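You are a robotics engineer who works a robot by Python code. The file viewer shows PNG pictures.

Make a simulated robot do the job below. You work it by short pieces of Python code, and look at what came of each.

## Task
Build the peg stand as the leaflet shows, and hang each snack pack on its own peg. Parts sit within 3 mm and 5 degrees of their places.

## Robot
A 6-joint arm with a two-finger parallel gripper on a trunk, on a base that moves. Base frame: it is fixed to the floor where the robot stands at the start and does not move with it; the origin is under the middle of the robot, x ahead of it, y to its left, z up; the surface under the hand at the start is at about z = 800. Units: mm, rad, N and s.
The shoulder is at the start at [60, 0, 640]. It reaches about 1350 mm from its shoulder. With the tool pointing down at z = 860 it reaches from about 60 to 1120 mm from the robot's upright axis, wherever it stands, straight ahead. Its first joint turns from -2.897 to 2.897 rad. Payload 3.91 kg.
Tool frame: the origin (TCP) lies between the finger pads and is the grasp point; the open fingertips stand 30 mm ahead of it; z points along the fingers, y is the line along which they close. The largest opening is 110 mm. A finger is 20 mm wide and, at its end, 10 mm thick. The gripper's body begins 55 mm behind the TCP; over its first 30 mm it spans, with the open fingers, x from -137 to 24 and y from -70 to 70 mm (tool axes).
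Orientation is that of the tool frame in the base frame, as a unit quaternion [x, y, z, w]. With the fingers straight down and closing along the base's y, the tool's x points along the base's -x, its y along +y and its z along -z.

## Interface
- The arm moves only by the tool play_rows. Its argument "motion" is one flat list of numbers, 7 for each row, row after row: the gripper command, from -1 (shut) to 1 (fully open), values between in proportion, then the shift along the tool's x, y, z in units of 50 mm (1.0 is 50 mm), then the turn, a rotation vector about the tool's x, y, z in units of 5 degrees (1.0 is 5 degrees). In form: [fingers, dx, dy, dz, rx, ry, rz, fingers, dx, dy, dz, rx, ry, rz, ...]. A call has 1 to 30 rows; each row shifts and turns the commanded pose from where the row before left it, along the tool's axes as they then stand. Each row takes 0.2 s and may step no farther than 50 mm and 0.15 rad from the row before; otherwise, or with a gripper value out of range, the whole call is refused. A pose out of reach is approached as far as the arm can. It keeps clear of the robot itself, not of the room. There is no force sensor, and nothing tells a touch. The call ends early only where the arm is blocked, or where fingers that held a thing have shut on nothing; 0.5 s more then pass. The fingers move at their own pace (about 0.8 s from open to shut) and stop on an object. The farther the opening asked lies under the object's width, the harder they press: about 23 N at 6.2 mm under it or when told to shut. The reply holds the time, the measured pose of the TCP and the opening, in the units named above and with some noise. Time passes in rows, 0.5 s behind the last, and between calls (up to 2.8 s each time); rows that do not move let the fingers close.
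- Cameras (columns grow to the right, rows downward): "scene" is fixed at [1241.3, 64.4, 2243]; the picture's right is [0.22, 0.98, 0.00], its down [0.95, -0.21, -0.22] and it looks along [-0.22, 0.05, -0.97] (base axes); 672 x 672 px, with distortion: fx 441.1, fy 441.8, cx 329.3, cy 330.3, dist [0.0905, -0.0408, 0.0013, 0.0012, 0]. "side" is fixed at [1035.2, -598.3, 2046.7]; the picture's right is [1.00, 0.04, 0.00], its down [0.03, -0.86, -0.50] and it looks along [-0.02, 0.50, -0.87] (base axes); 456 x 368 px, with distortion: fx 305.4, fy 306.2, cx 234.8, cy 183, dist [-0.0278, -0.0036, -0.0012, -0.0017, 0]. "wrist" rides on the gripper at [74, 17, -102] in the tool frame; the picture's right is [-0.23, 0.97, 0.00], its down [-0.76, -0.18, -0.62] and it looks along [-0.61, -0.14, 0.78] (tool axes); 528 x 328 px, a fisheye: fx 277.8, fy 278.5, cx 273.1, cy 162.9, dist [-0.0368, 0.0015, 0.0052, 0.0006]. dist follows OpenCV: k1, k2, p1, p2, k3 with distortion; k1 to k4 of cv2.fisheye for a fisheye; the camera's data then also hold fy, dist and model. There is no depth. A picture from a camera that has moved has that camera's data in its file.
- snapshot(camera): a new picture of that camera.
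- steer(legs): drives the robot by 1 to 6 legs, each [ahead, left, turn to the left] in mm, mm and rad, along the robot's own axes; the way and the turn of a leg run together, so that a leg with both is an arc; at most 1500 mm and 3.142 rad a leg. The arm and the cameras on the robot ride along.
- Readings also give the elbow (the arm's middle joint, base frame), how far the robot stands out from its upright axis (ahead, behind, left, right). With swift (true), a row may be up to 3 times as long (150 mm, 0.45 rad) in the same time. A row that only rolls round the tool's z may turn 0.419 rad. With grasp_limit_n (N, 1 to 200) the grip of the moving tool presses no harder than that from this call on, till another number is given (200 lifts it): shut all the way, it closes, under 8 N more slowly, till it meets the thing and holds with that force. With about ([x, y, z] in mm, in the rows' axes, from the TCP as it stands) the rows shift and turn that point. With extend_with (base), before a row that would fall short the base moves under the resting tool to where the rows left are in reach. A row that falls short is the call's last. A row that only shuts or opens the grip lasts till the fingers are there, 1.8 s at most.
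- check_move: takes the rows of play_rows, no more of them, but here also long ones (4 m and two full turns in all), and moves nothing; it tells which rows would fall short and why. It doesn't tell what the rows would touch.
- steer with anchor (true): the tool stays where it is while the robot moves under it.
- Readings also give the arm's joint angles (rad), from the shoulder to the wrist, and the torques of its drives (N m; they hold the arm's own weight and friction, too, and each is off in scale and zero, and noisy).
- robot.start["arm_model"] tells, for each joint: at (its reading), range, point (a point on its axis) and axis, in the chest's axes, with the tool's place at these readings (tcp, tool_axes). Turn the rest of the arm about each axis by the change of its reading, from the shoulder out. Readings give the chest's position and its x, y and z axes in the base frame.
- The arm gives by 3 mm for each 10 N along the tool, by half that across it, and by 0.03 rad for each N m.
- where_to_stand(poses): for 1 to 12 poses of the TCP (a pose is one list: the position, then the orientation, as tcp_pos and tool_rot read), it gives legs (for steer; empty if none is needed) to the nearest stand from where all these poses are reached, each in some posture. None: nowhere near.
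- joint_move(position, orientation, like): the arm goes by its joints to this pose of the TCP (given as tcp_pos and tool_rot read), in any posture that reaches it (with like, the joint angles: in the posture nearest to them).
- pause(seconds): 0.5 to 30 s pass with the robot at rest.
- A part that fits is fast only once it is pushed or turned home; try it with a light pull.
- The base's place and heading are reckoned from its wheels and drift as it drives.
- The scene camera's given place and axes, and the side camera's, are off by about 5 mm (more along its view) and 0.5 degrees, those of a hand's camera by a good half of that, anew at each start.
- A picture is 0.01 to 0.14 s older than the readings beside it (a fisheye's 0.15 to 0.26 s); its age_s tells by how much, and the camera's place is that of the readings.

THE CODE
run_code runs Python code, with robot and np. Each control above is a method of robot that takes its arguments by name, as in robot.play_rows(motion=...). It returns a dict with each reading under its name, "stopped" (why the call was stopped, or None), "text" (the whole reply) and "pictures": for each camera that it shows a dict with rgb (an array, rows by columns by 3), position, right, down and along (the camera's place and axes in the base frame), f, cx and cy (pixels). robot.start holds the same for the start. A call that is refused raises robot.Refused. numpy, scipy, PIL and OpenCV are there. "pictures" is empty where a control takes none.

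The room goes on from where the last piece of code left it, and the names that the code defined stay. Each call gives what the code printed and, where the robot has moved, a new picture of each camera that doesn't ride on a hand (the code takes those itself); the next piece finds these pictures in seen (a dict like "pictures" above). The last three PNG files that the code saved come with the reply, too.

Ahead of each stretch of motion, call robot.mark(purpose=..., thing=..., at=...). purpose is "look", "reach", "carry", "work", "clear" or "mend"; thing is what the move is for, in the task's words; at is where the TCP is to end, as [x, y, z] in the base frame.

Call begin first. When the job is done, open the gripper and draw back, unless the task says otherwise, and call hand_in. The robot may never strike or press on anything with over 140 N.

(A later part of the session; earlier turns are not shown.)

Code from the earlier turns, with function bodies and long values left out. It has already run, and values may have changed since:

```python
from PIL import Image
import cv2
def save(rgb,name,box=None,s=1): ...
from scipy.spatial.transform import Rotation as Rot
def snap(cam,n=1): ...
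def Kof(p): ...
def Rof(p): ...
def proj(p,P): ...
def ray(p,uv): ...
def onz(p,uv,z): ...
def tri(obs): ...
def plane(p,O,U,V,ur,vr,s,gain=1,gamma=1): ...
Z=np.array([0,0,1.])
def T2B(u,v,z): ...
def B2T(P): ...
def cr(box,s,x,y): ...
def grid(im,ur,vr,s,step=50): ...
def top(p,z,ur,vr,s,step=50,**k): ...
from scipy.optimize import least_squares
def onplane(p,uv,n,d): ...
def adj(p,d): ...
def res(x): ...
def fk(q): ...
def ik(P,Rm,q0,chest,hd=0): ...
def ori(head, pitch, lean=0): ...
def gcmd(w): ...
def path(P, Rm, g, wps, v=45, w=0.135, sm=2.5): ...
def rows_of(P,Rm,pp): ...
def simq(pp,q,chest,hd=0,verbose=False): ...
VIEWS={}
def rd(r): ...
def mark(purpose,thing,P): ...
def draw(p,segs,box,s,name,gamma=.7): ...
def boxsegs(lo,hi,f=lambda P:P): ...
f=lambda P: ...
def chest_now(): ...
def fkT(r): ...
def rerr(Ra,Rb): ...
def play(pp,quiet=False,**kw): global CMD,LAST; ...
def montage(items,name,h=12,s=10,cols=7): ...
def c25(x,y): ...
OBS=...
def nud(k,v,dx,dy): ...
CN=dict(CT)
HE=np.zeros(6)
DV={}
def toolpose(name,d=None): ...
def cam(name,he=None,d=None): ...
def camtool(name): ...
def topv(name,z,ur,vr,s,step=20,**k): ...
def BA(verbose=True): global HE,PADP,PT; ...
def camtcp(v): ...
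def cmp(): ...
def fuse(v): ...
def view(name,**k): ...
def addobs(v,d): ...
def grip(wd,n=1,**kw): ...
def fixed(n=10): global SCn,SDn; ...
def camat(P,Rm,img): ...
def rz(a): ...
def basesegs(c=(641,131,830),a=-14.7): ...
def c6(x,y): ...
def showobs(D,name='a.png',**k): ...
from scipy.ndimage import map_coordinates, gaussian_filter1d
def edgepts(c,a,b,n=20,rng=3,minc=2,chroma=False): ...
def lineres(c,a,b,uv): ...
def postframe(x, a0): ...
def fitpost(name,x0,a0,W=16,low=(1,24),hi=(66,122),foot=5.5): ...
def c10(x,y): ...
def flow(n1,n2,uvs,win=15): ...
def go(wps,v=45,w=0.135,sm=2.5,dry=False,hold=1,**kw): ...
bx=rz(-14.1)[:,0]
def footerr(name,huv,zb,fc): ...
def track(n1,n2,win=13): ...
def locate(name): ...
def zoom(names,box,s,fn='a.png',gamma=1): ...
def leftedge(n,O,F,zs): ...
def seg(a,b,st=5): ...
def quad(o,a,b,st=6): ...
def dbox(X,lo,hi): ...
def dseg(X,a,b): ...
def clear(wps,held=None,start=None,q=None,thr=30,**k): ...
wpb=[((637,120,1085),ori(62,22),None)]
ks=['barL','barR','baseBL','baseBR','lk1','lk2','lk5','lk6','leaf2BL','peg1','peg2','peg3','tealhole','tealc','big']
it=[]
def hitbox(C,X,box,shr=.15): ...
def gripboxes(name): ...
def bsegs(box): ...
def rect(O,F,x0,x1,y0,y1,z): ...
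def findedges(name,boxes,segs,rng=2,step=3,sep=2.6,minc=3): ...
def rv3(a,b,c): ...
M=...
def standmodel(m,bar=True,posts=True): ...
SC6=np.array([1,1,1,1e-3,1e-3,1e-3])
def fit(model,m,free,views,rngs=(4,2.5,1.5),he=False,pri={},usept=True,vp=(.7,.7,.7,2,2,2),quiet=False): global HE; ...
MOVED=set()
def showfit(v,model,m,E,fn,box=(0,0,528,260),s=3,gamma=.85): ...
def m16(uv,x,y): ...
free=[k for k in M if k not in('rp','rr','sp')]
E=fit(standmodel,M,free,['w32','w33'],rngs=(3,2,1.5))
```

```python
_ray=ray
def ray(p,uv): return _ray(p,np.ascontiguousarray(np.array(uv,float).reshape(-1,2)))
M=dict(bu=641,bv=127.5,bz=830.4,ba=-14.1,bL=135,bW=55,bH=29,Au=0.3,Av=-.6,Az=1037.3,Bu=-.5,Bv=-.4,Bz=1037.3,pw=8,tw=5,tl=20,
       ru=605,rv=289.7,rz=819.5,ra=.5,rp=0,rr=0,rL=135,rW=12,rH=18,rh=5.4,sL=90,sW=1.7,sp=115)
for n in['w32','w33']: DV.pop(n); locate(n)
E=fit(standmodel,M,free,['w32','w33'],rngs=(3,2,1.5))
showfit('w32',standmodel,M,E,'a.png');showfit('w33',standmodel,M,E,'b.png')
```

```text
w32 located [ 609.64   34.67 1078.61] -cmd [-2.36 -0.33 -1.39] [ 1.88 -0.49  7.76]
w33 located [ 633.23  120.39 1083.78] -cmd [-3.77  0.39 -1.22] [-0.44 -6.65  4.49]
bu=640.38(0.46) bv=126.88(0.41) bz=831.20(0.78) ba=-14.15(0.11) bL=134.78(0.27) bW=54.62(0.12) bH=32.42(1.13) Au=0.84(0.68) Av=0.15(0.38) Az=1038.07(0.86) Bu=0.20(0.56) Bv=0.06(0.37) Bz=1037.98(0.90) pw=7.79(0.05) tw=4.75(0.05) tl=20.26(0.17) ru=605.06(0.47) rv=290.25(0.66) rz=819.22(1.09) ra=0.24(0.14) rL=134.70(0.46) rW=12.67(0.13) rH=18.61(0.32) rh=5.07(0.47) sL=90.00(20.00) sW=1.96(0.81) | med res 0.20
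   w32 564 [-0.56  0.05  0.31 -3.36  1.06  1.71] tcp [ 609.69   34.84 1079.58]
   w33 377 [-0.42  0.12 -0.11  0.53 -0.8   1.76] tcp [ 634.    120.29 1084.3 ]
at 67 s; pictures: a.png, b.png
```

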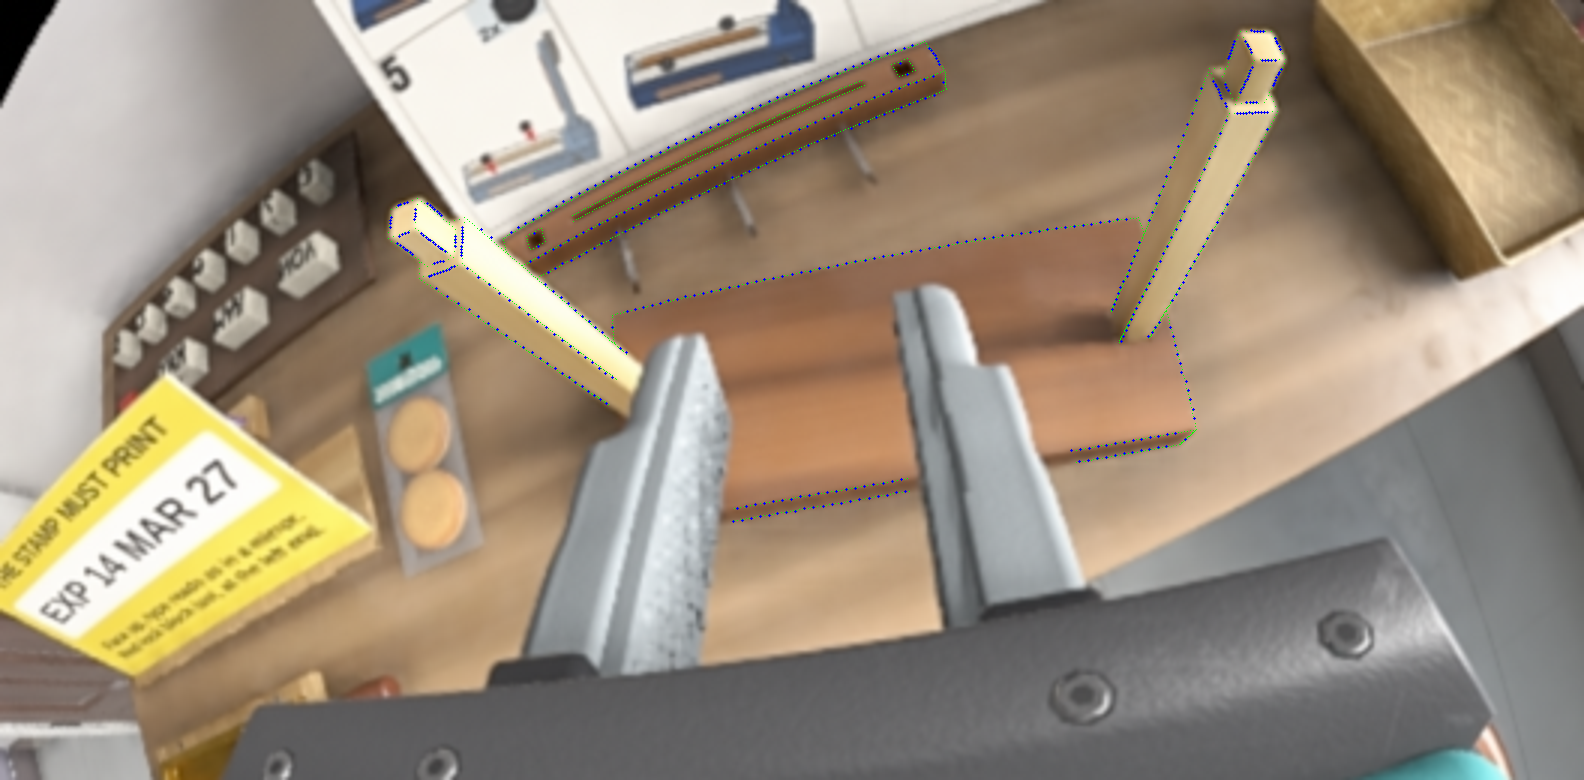

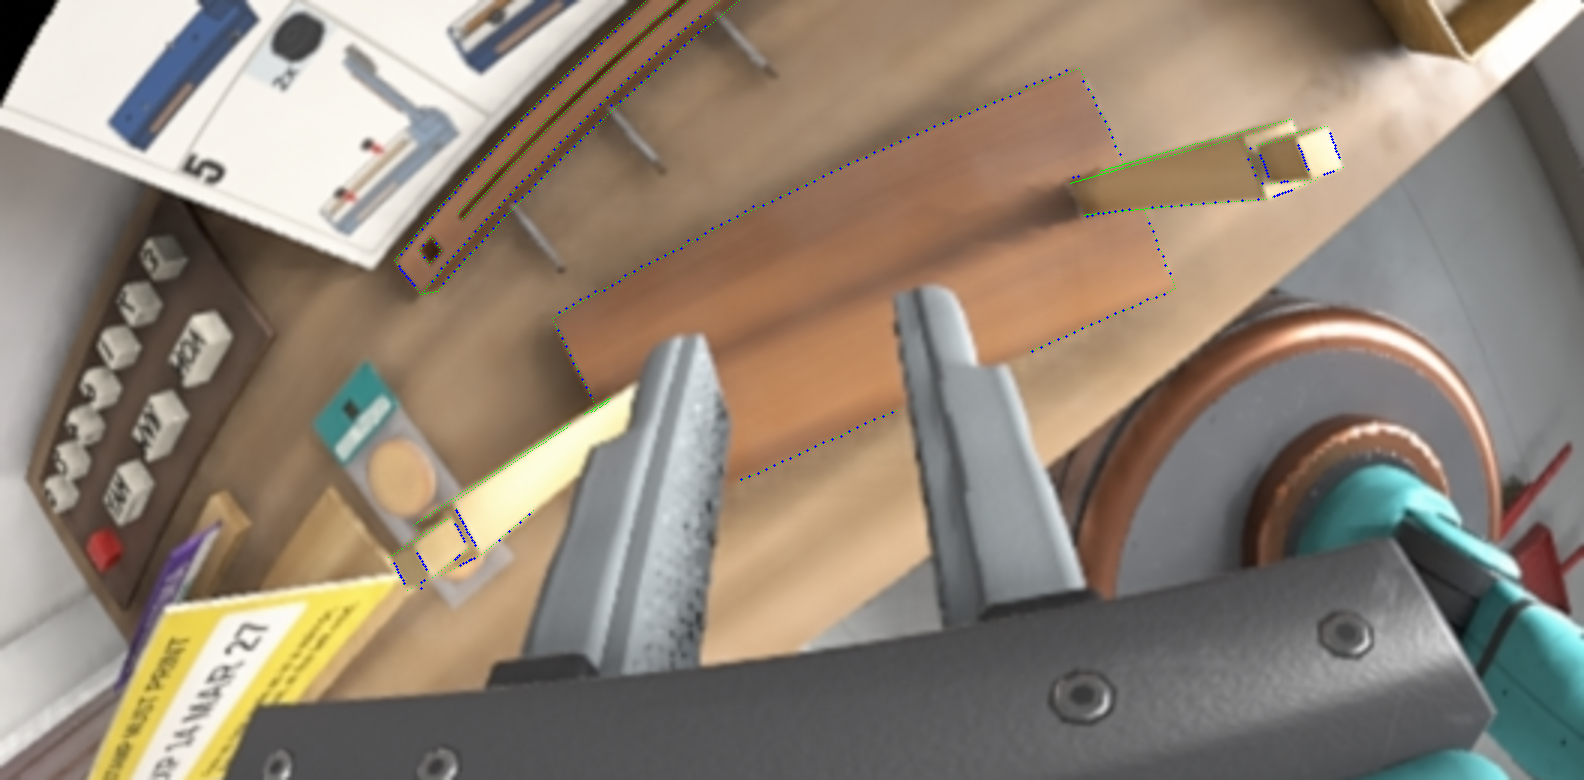

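```python
go([((655,240,1060),ori(12,3),None),((660,286,960),ori(0.3,0),None),((661,290.5,872),None,None,35)],hold=3); view('w34',n=10)
M0=dict(M)
barmodel=lambda m: (lambda B,S:(B[1:],S[12:]))(*standmodel(m,True,False))
showfit('w34',standmodel,M,None,'a.png')
```

```text
t 70.3 cmd [661.  290.5 872. ] dP [-0.25 -0.29  0.3 ] dR [-0.44 -4.45 -4.02] | fk [-3.21 -1.89  1.45] [ 2.71 -3.34 -4.28] w 31.9 stop None
   q [-1.162, 0.234, 0.0, 1.653, -0.003, 1.251, -1.251] tau [0.33, -44.16, -1.08, -21.4, 0.37, 0.27, 0.34] chest [496.0, -257.7, 639.6]
w34 cam-cmd [-2.65  0.4   0.55] [-0.07 -4.75 -3.9 ]
at 70 s; pictures: scene, side, w34.png, a.png
```

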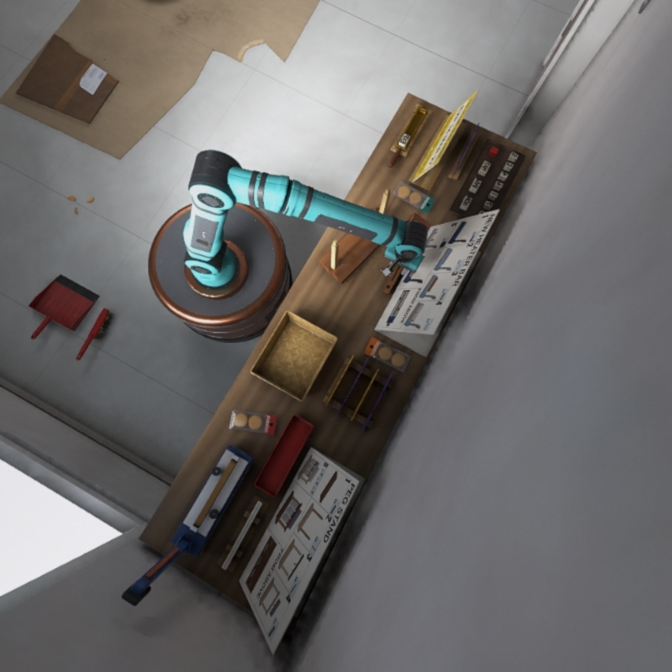

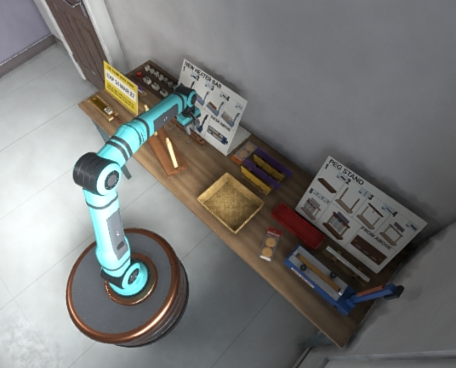

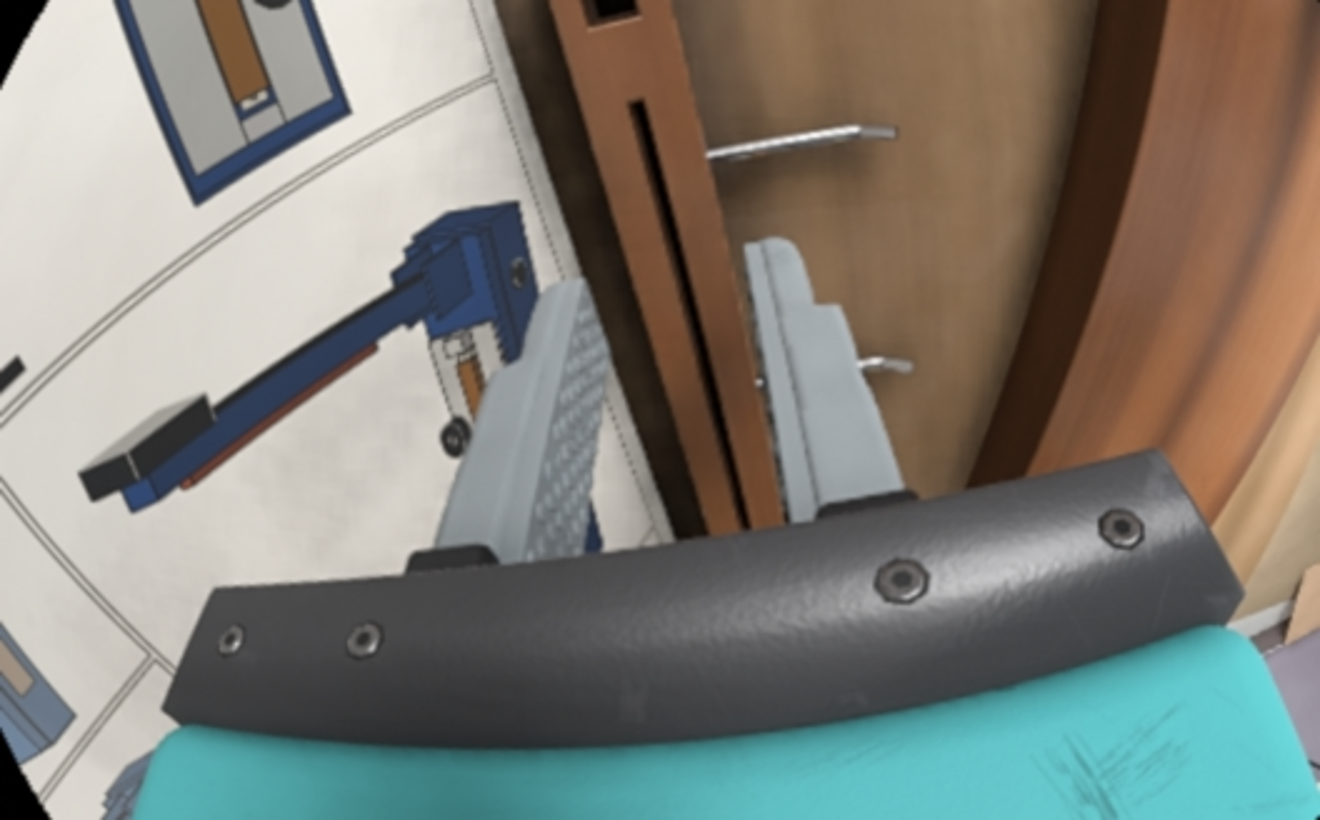

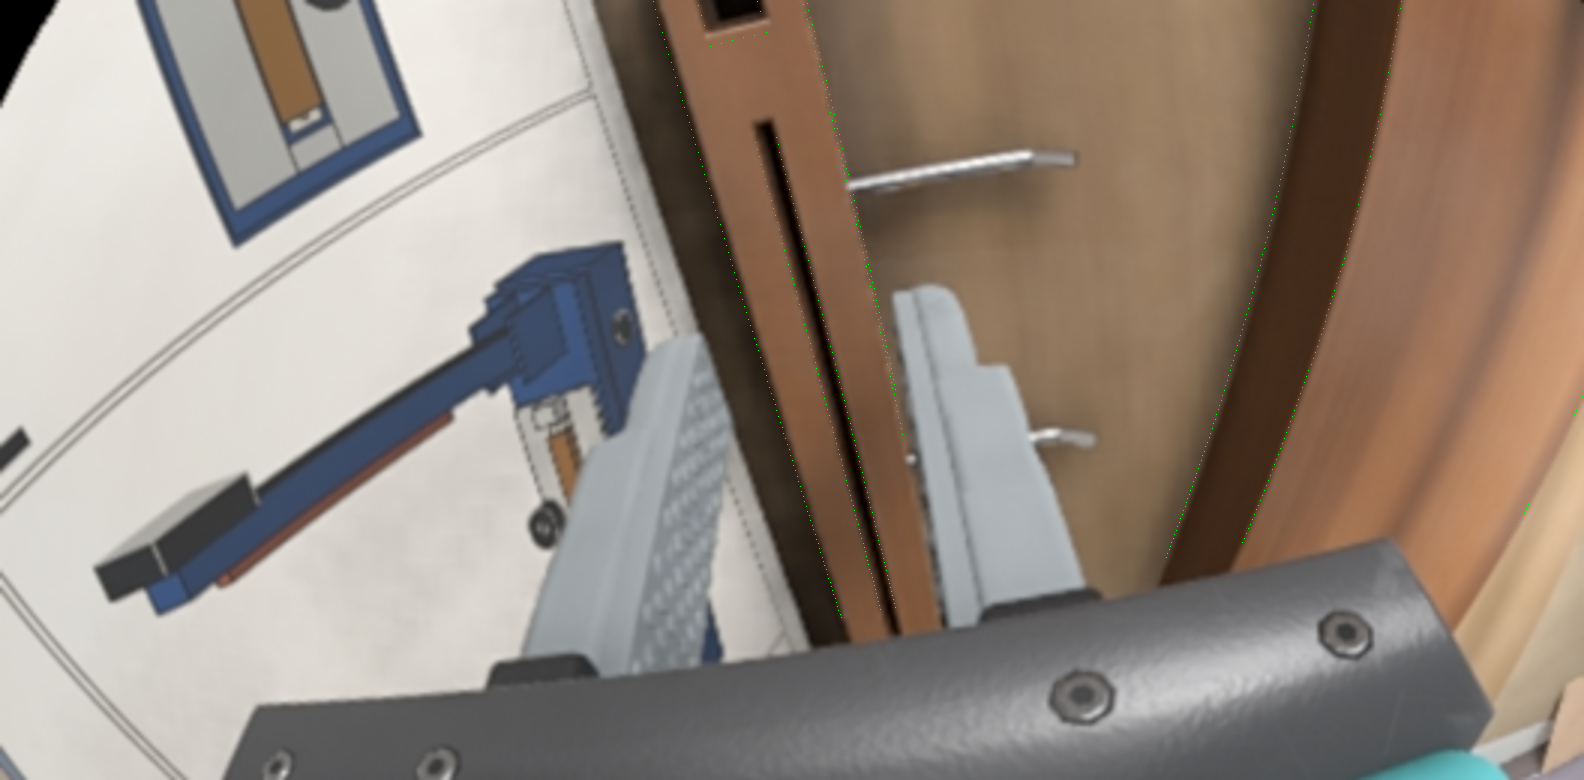

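```python
M['bH']=30; M['sL']=93; free2=[k for k in free if k not in('bH',)]
DV['w34']=np.array([-1.2,0,0,0,0,0.])
E=fit(standmodel,M,free2,['w32','w33','w34'],rngs=(2.5,1.5))
save(np.hstack([topv('w34',z_,(630,740),(215,335),8,10) for z_ in(M['rz'],805)]),'b.png')
for k,uv in {'peg3':(896,133),'peg2':(911,367)}.items():
    print(tri([(cam('w34'),c25(*uv))]+[(cam(v),OBS[k][v]) for v in('w32','w33','w28','w11')]))
print(tri([(cam('w34'),c25(860,131)),(cam('w28'),c25(966,65)),(cam('w11'),c25(451,277))]))
```

```text
bu=640.40(0.41) bv=126.72(0.41) bz=832.40(0.73) ba=-14.17(0.09) bL=134.44(0.26) bW=54.60(0.11) Au=0.71(0.73) Av=0.59(0.50) Az=1038.15(0.91) Bu=0.29(0.52) Bv=0.56(0.49) Bz=1038.04(0.90) pw=7.79(0.05) tw=4.75(0.05) tl=20.27(0.17) ru=605.44(0.46) rv=288.78(0.56) rz=821.19(0.89) ra=0.16(0.09) rL=133.98(0.40) rW=12.02(0.07) rH=18.89(0.31) rh=5.52(0.15) sL=90.91(0.31) sW=1.67(0.04) | med res 0.20
   w32 562 [-0.59  0.19  0.55 -3.19  0.5   1.11] tcp [ 609.66   34.98 1079.81]
   w33 379 [-0.27  0.57  0.12 -2.12 -0.22  1.75] tcp [ 634.15  120.74 1084.53]
   w34 302 [-2.78 -0.76 -0.82 -1.78  0.79  0.33] tcp [656.77 289.79 871.61]
(array([674.94, 232.33, 810.36]), [array([-1.8,  0.2]), array([0.1, 0.1]), array([-0.1,  0.5]), array([1.1, 0.4]), array([-0.4, -0.4])])
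(array([605.02, 232.02, 810.67]), [array([-0.8, -0.2]), array([0.1, 0.2]), array([-0.1,  0.3]), array([ 0.5, -0.2]), array([-0.3, -0.1])])
(array([675.04, 240.54, 806.94]), [array([-1.7,  1.1]), array([ 1.4, -0.4]), array([-0.4,  1. ])])
at 70 s; pictures: b.png
```

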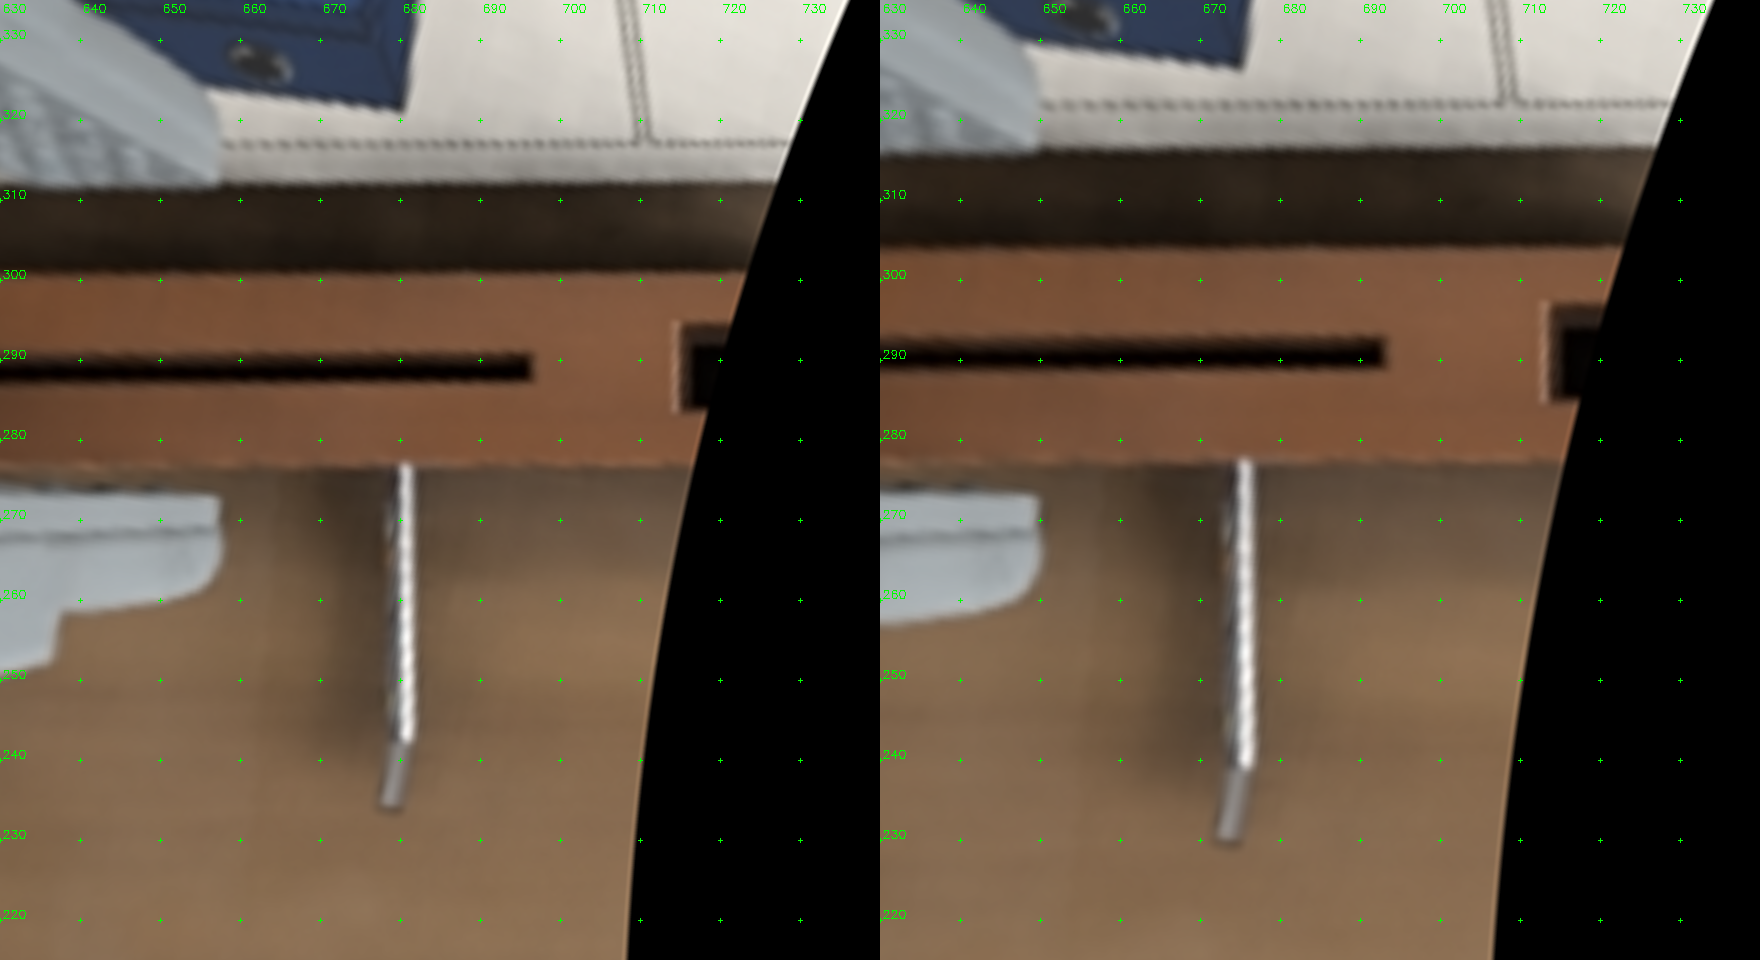

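```python
go([((665.2,289.6,860),None,28.7,15),((665.2,289.6,834.7),None,None,15)],sm=1.5,hold=0)
grip(0,n=2); view('w35',n=10)
```

```text
t 71.6 cmd [665.2 289.6 834.7] dP [-1.08  0.12  0.8 ] dR [-3.02 -3.3  -4.02] | fk [-3.01 -2.87  1.49] [ 0.7  -3.99 -3.05] w 28.7 stop None
   q [-1.157, 0.246, 0.0, 1.707, -0.003, 1.187, -1.257] tau [-0.24, -43.98, -2.0, -21.49, 0.17, 0.18, 0.36] chest [496.0, -257.7, 639.6]
t 72.3 cmd [665.2 289.6 834.7] dP [-0.22  0.21 -0.8 ] dR [-4.89 -4.01 -2.15] | fk [-1.8  -1.95  1.11] [-2.15 -4.92 -4.05] w 23.5 stop None
   q [-1.155, 0.248, 0.0, 1.705, -0.003, 1.19, -1.258] tau [-0.31, -44.91, -1.45, -21.78, 0.2, 0.45, 0.41] chest [496.0, -257.7, 639.6]
w35 cam-cmd [-1.32  0.45 -1.4 ] [-4.1  -4.48 -3.44]
at 72 s; pictures: scene, side, w35.png
```

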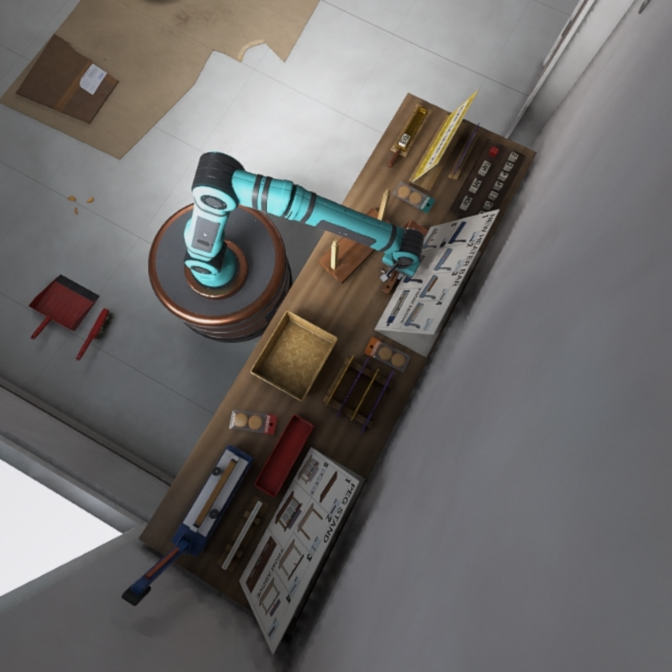

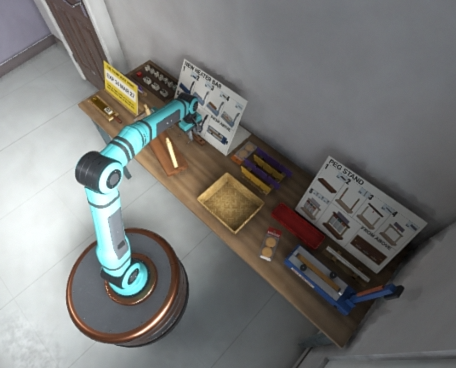

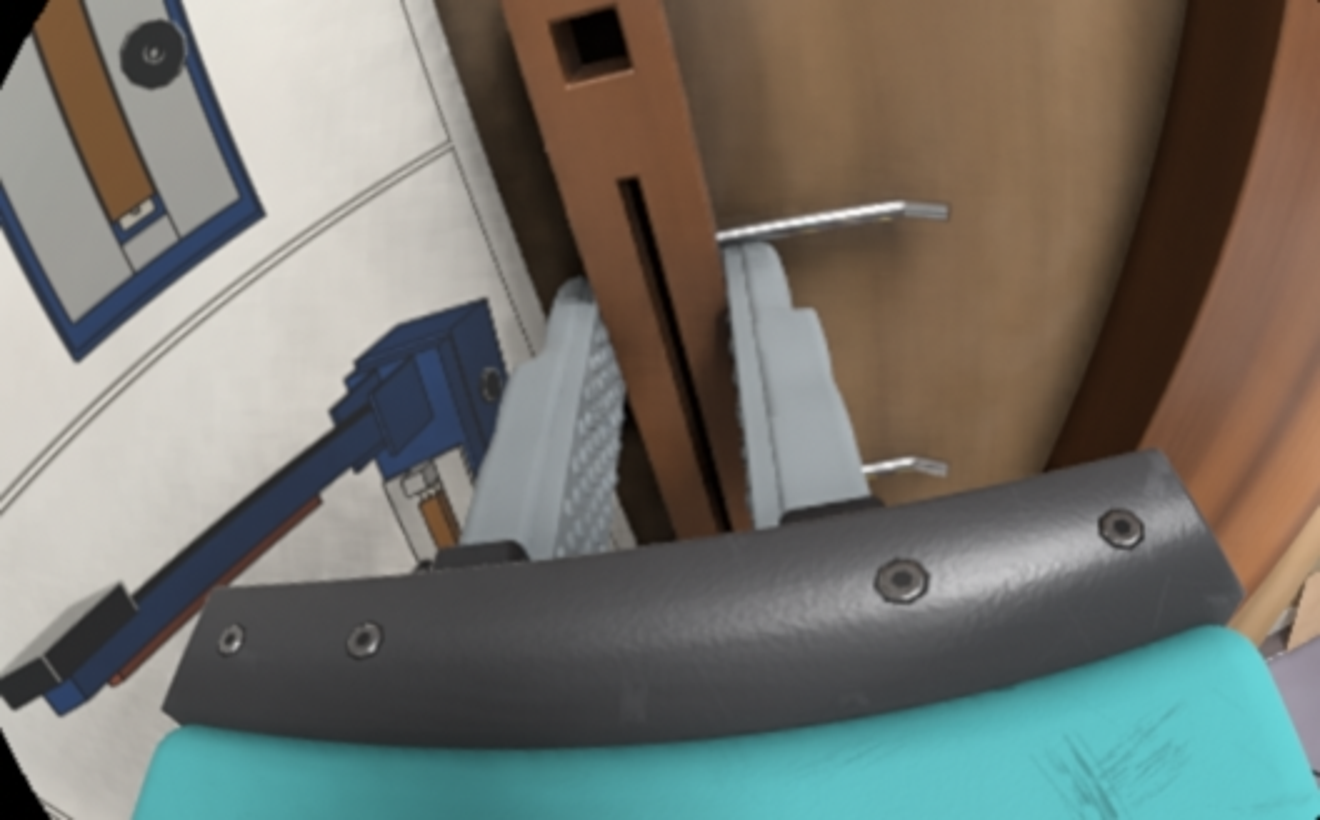

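```python
DV['w35']=DV['w34'].copy(); M.update(rL=135,rW=12,rH=20)
E=fit(standmodel,M,['ru','rv','ra','rh','sL','sW','rW'],['w35'],rngs=(4,2,1.5),usept=False,pri={'ru':(605.4,.3),'rv':(288.8,1)})
def barpose(m): return np.array([m['ru'],m['rv'],m['rz']]),rv3(m['ra'],m['rp'],m['rr'])
def setbar(m,O,F): m['ru'],m['rv'],m['rz']=O; m['ra'],m['rp'],m['rr']=Rot.from_matrix(F).as_euler('ZYX',degrees=True)
def barintool(n):
    P,Rm=toolpose(n); O,F=barpose(M); return Rm.T@(O-P),Rm.T@F
BT=barintool('w35'); print(BT[0],BT[1]*1000)
held=[(BT[0],BT[1],(-135,-60,-20),(135,12,0))]
hr=np.array([M['bu'],M['bv'],0])+115*bx; tcp_hover=hr-(BT[0][0]+115)*bx; print(tcp_hover)
wp=[((665,287,900),None,None,30),((675,240,1090),ori(-7,0),None,40)]
clear(wp+[(tcp_hover+1088*Z,ori(-14.1,0),None)],held=held)
mark('carry','crossbar, onto the posts',tcp_hover+1051*Z)
go(wp,hold=3); view('w36',n=10)
```

```text
ru=605.46(0.31) rv=286.99(0.48) ra=-0.04(0.12) rh=5.33(0.05) sL=91.71(0.15) sW=1.79(0.03) rW=11.55(0.06) | med res 0.10
   w35 238 [-2.49 -2.39 -1.   -3.02  0.56 -0.59] tcp [661.94 287.54 832.61]
[-56.52   0.36  11.21] [[ 999.99    2.5     3.66]
 [   2.47 -999.97    7.53]
 [   3.68   -7.52 -999.96]]
[695.22 112.95   0.  ]
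rows 13 err 0.0000 end [-1.2  -0.09  1.64  0.    1.59 -0.97] maxstep [0.01 0.07 0.07 0.01 0.06 0.05] margin [1.67 1.38 0.86 2.86 0.41 1.73]
   clear: {'body/leaf2': (18.7, 0), 'fing/leaf2': (21.8, 0), 'held/leaf2': (18.5, 0), 'fing/table': (9.3, 0), 'held/table': (7.2, 0), 'held/base': (16.3, 1), 'held/postA': (16.2, 12), 'held/postB': (15.4, 12)}
t 75.0 cmd [ 675.  240. 1090.] dP [-3.73  1.54  1.4 ] dR [ 1.19 -3.82  2.27] | fk [-3.22 -1.72  2.46] [ 2.83 -5.6   2.  ] w 23.5 stop None
   q [-1.166, 0.127, 0.0, 1.389, -0.005, 1.623, -1.127] tau [-0.49, -37.78, -2.06, -22.15, 0.28, 0.19, 0.26] chest [495.9, -257.9, 639.6]
w36 cam-cmd [-3.63  0.71 -0.05] [-0.76 -6.09  3.67]
at 75 s; pictures: scene, side, w36.png
```

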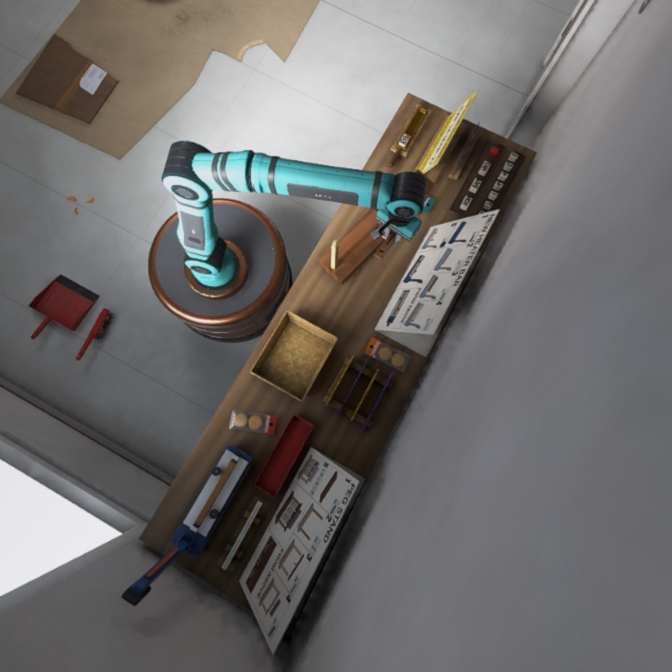

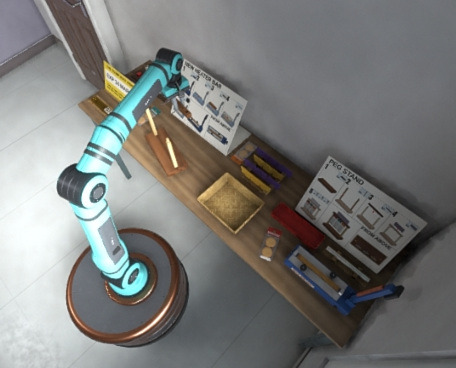

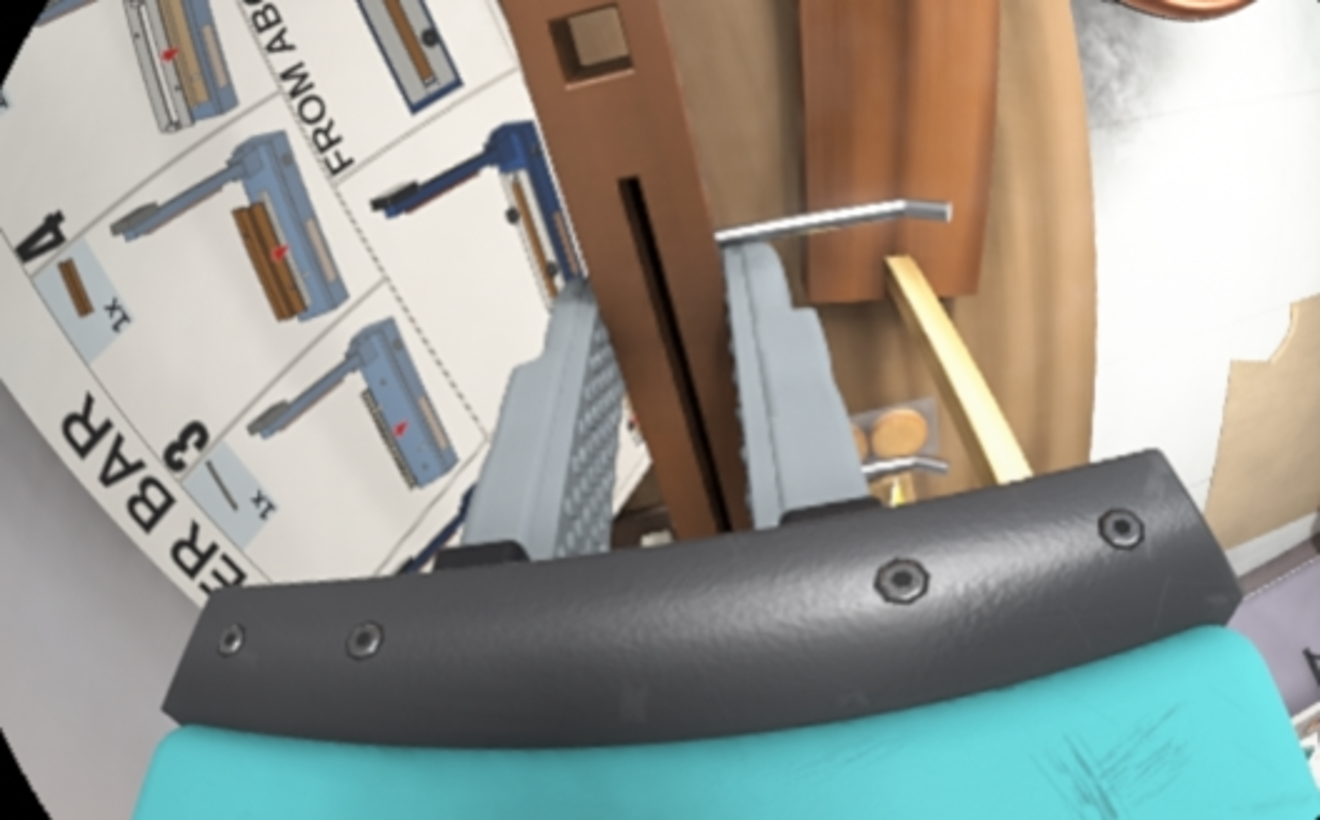

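```python
go([((697,125,1090),ori(-14.3,-1),None,35),((699,112.2,1079),None,None,12)],hold=3); view('w37',n=12)
zoom(['w35','w36','w37'],(205,0,275,50),9)
```

```text
t 77.3 cmd [ 699.   112.2 1079. ] dP [-1.37  0.52 -0.9 ] dR [ 1.11 -5.31  0.84] | fk [-4.62 -3.24  0.96] [ 0.48 -6.93  1.69] w 23.5 stop None
   q [-1.196, -0.096, 0.0, 1.658, 0.009, 1.571, -0.969] tau [0.19, -21.85, -1.98, -23.36, 0.3, 0.1, 0.33] chest [494.7, -258.9, 639.1]
w37 cam-cmd [-1.93  0.78 -0.92] [-1.75 -6.77 -0.29]
at 77 s; pictures: scene, side, w37.png, a.png
```

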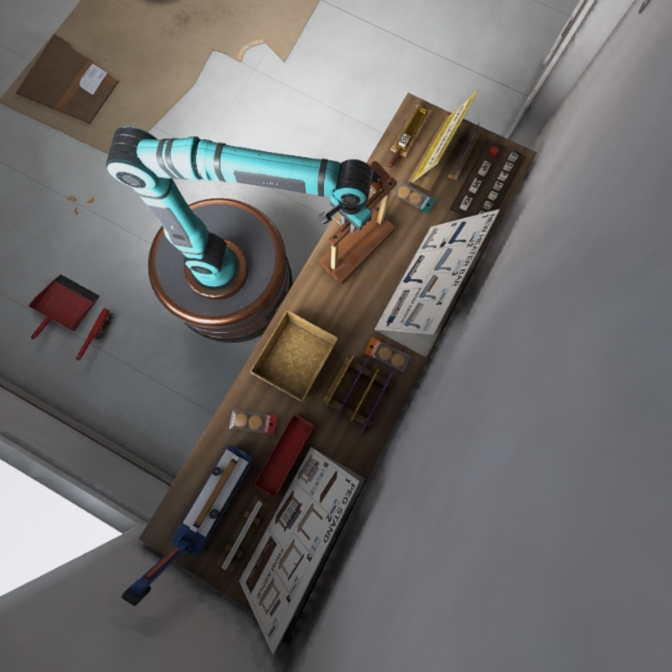

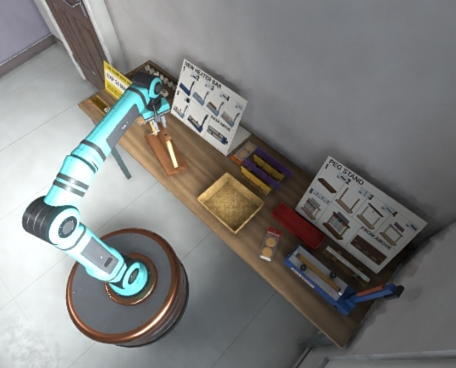

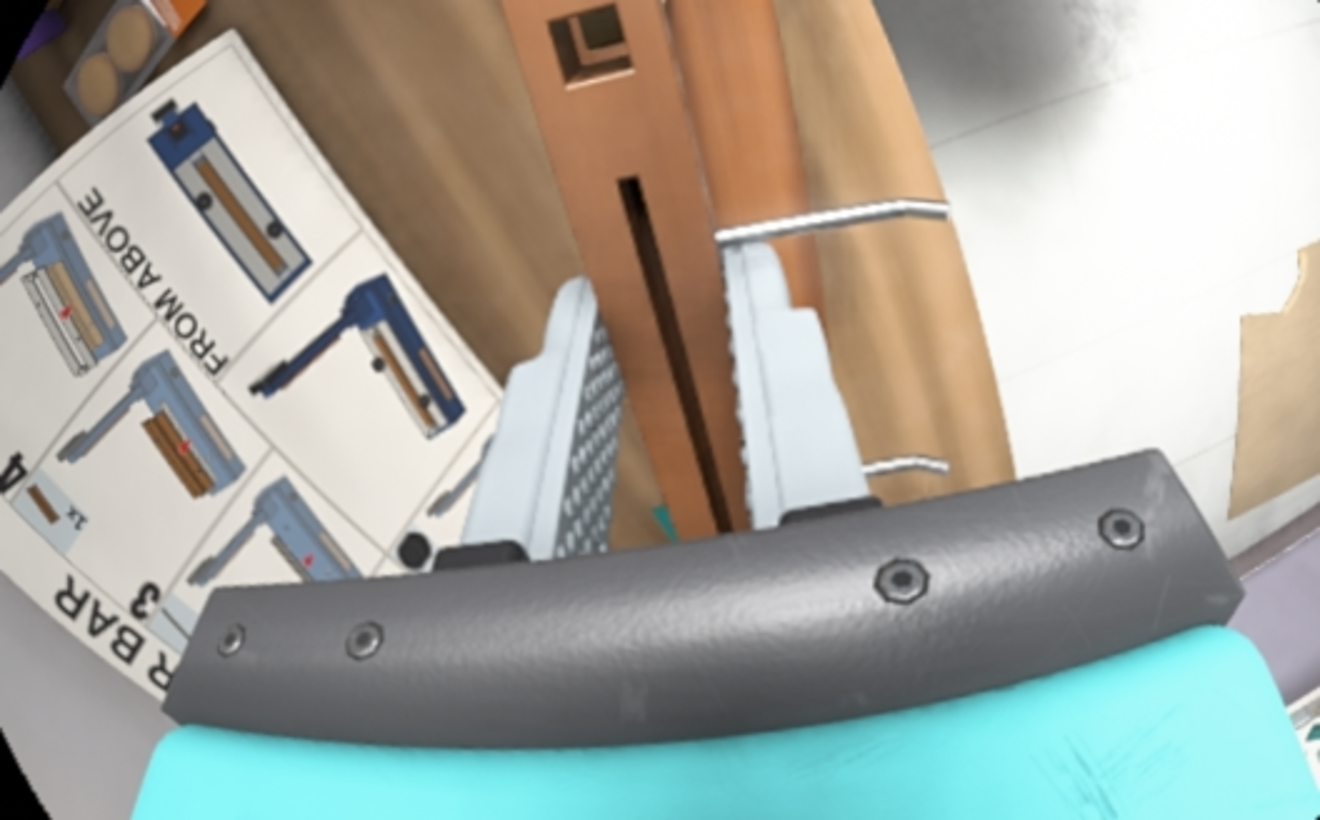

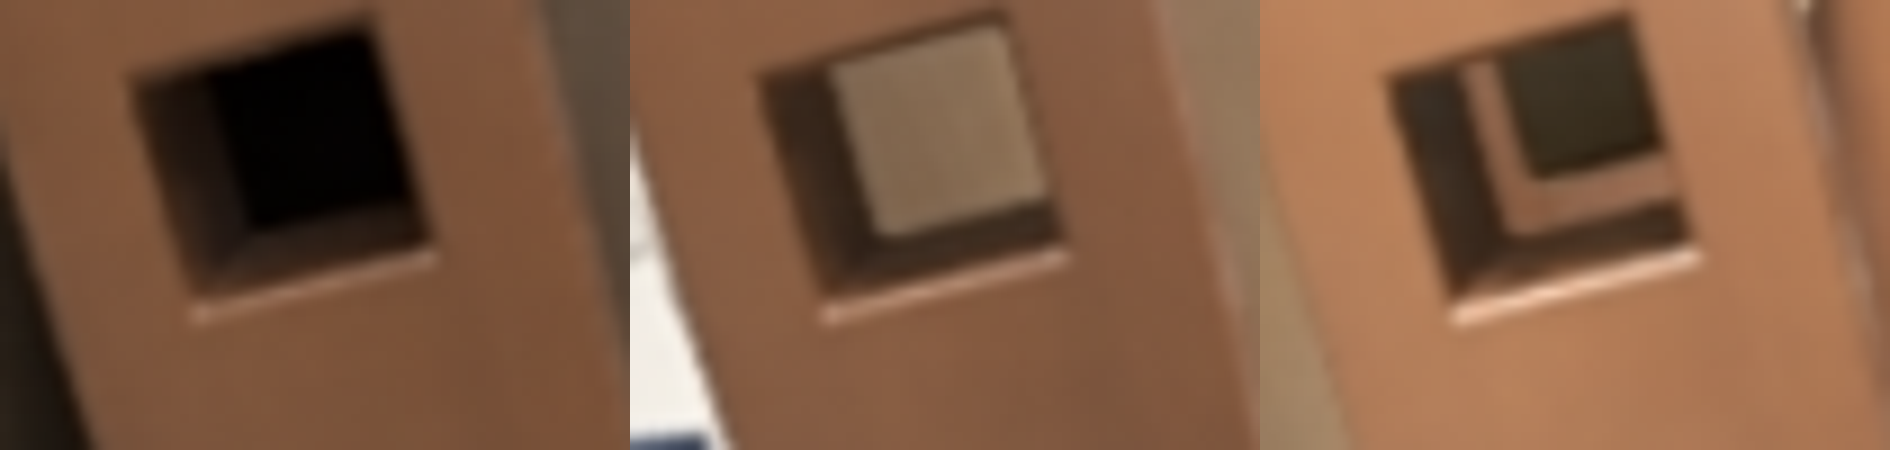

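```python
HELD={}
_gb=gripboxes
def gripboxes(name):
    P,Rm=toolpose(name); return _gb(name)+[(P+Rm@o,Rm@F,lo,hi) for o,F,lo,hi in HELD.get(name,[])]
hb=[(BT[0],BT[1],(-137,-14,-22),(137,14,2))]+[(BT[0],BT[1],(x-4,-62,-20),(x+4,-12,-5)) for x in(-70,0,70)]
HELD['w36']=HELD['w37']=hb
M.update(tv=5,ta=0)
def envmodel(m):
    B,S=standmodel(m,False); t=np.tan(np.radians(m['ta']))
    return B,S+[(np.array([200,m['tv']-440*t,801.]),np.array([940,m['tv']+300*t,801.]))]
print(onz(cam('w32'),[c25(900,482),c25(1250,293)],801),onz(cam('w37'),[c25(873,0),c25(1014,470)],801))
for k,uv in {'lk1':(424,401),'lk2':(378,365),'lk3':(275,230),'lk4':(204,202),'big':(414,550),'leaf2BR':(235,27),'tealc':(651,506)}.items(): OBS[k]['w37']=c25(*uv)
for k,uv in {'lk1':(551,270),'lk2':(512,215),'lk3':(431,37)}.items(): OBS[k]['w36']=c25(*uv)
MOVED|={'peg1','peg2','peg3'}
locate('w37');locate('w36')
M['tv']=onz(cam('w32'),c25(900,482),801)[1]
fe=['bu','bv','bz','ba','bL','bW','Au','Av','Az','Bu','Bv','Bz','pw','tw','tl','tv','ta']
E=fit(envmodel,M,fe,['w32','w33','w36','w37'],rngs=(3,2,1.5))
showfit('w37',envmodel,M,E,'a.png');showfit('w36',envmodel,M,E,'b.png')
```

```text
[[683.14   2.45 801.  ]
 [983.36   5.18 801.  ]] [[690.92   0.18 801.  ]
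 [304.44   0.73 801.  ]]
w37 located [ 697.48  111.28 1078.62] -cmd [-1.52 -0.92 -0.38] [ 1.21 -2.11  5.99]
w36 located [ 671.65  240.71 1092.19] -cmd [-3.35  0.71  2.19] [ 0.43 -6.25  5.07]
bu=640.37(0.44) bv=126.56(0.38) bz=832.66(0.56) ba=-14.16(0.09) bL=134.58(0.22) bW=54.60(0.09) Au=0.66(0.56) Av=0.13(0.30) Az=1038.46(0.73) Bu=0.53(0.51) Bv=0.01(0.32) Bz=1038.18(0.74) pw=7.83(0.04) tw=4.78(0.05) tl=20.24(0.17) tv=0.31(0.47) ta=0.29(0.08) | med res 0.19
   w32 452 [-0.65 -0.83  0.68  0.12  0.66  1.3 ] tcp [ 609.6    33.96 1079.95]
   w33 298 [-0.44 -0.17  0.55  0.13 -1.12  1.18] tcp [ 633.98  119.99 1084.96]
   w36 230 [ 0.13  0.48  0.1  -2.7   0.54  1.26] tcp [ 671.45  241.61 1090.78]
   w37 82 [-0.87 -0.53  0.43 -0.62  1.37  2.39] tcp [ 696.48  112.32 1078.52]
at 77 s; pictures: a.png, b.png
```

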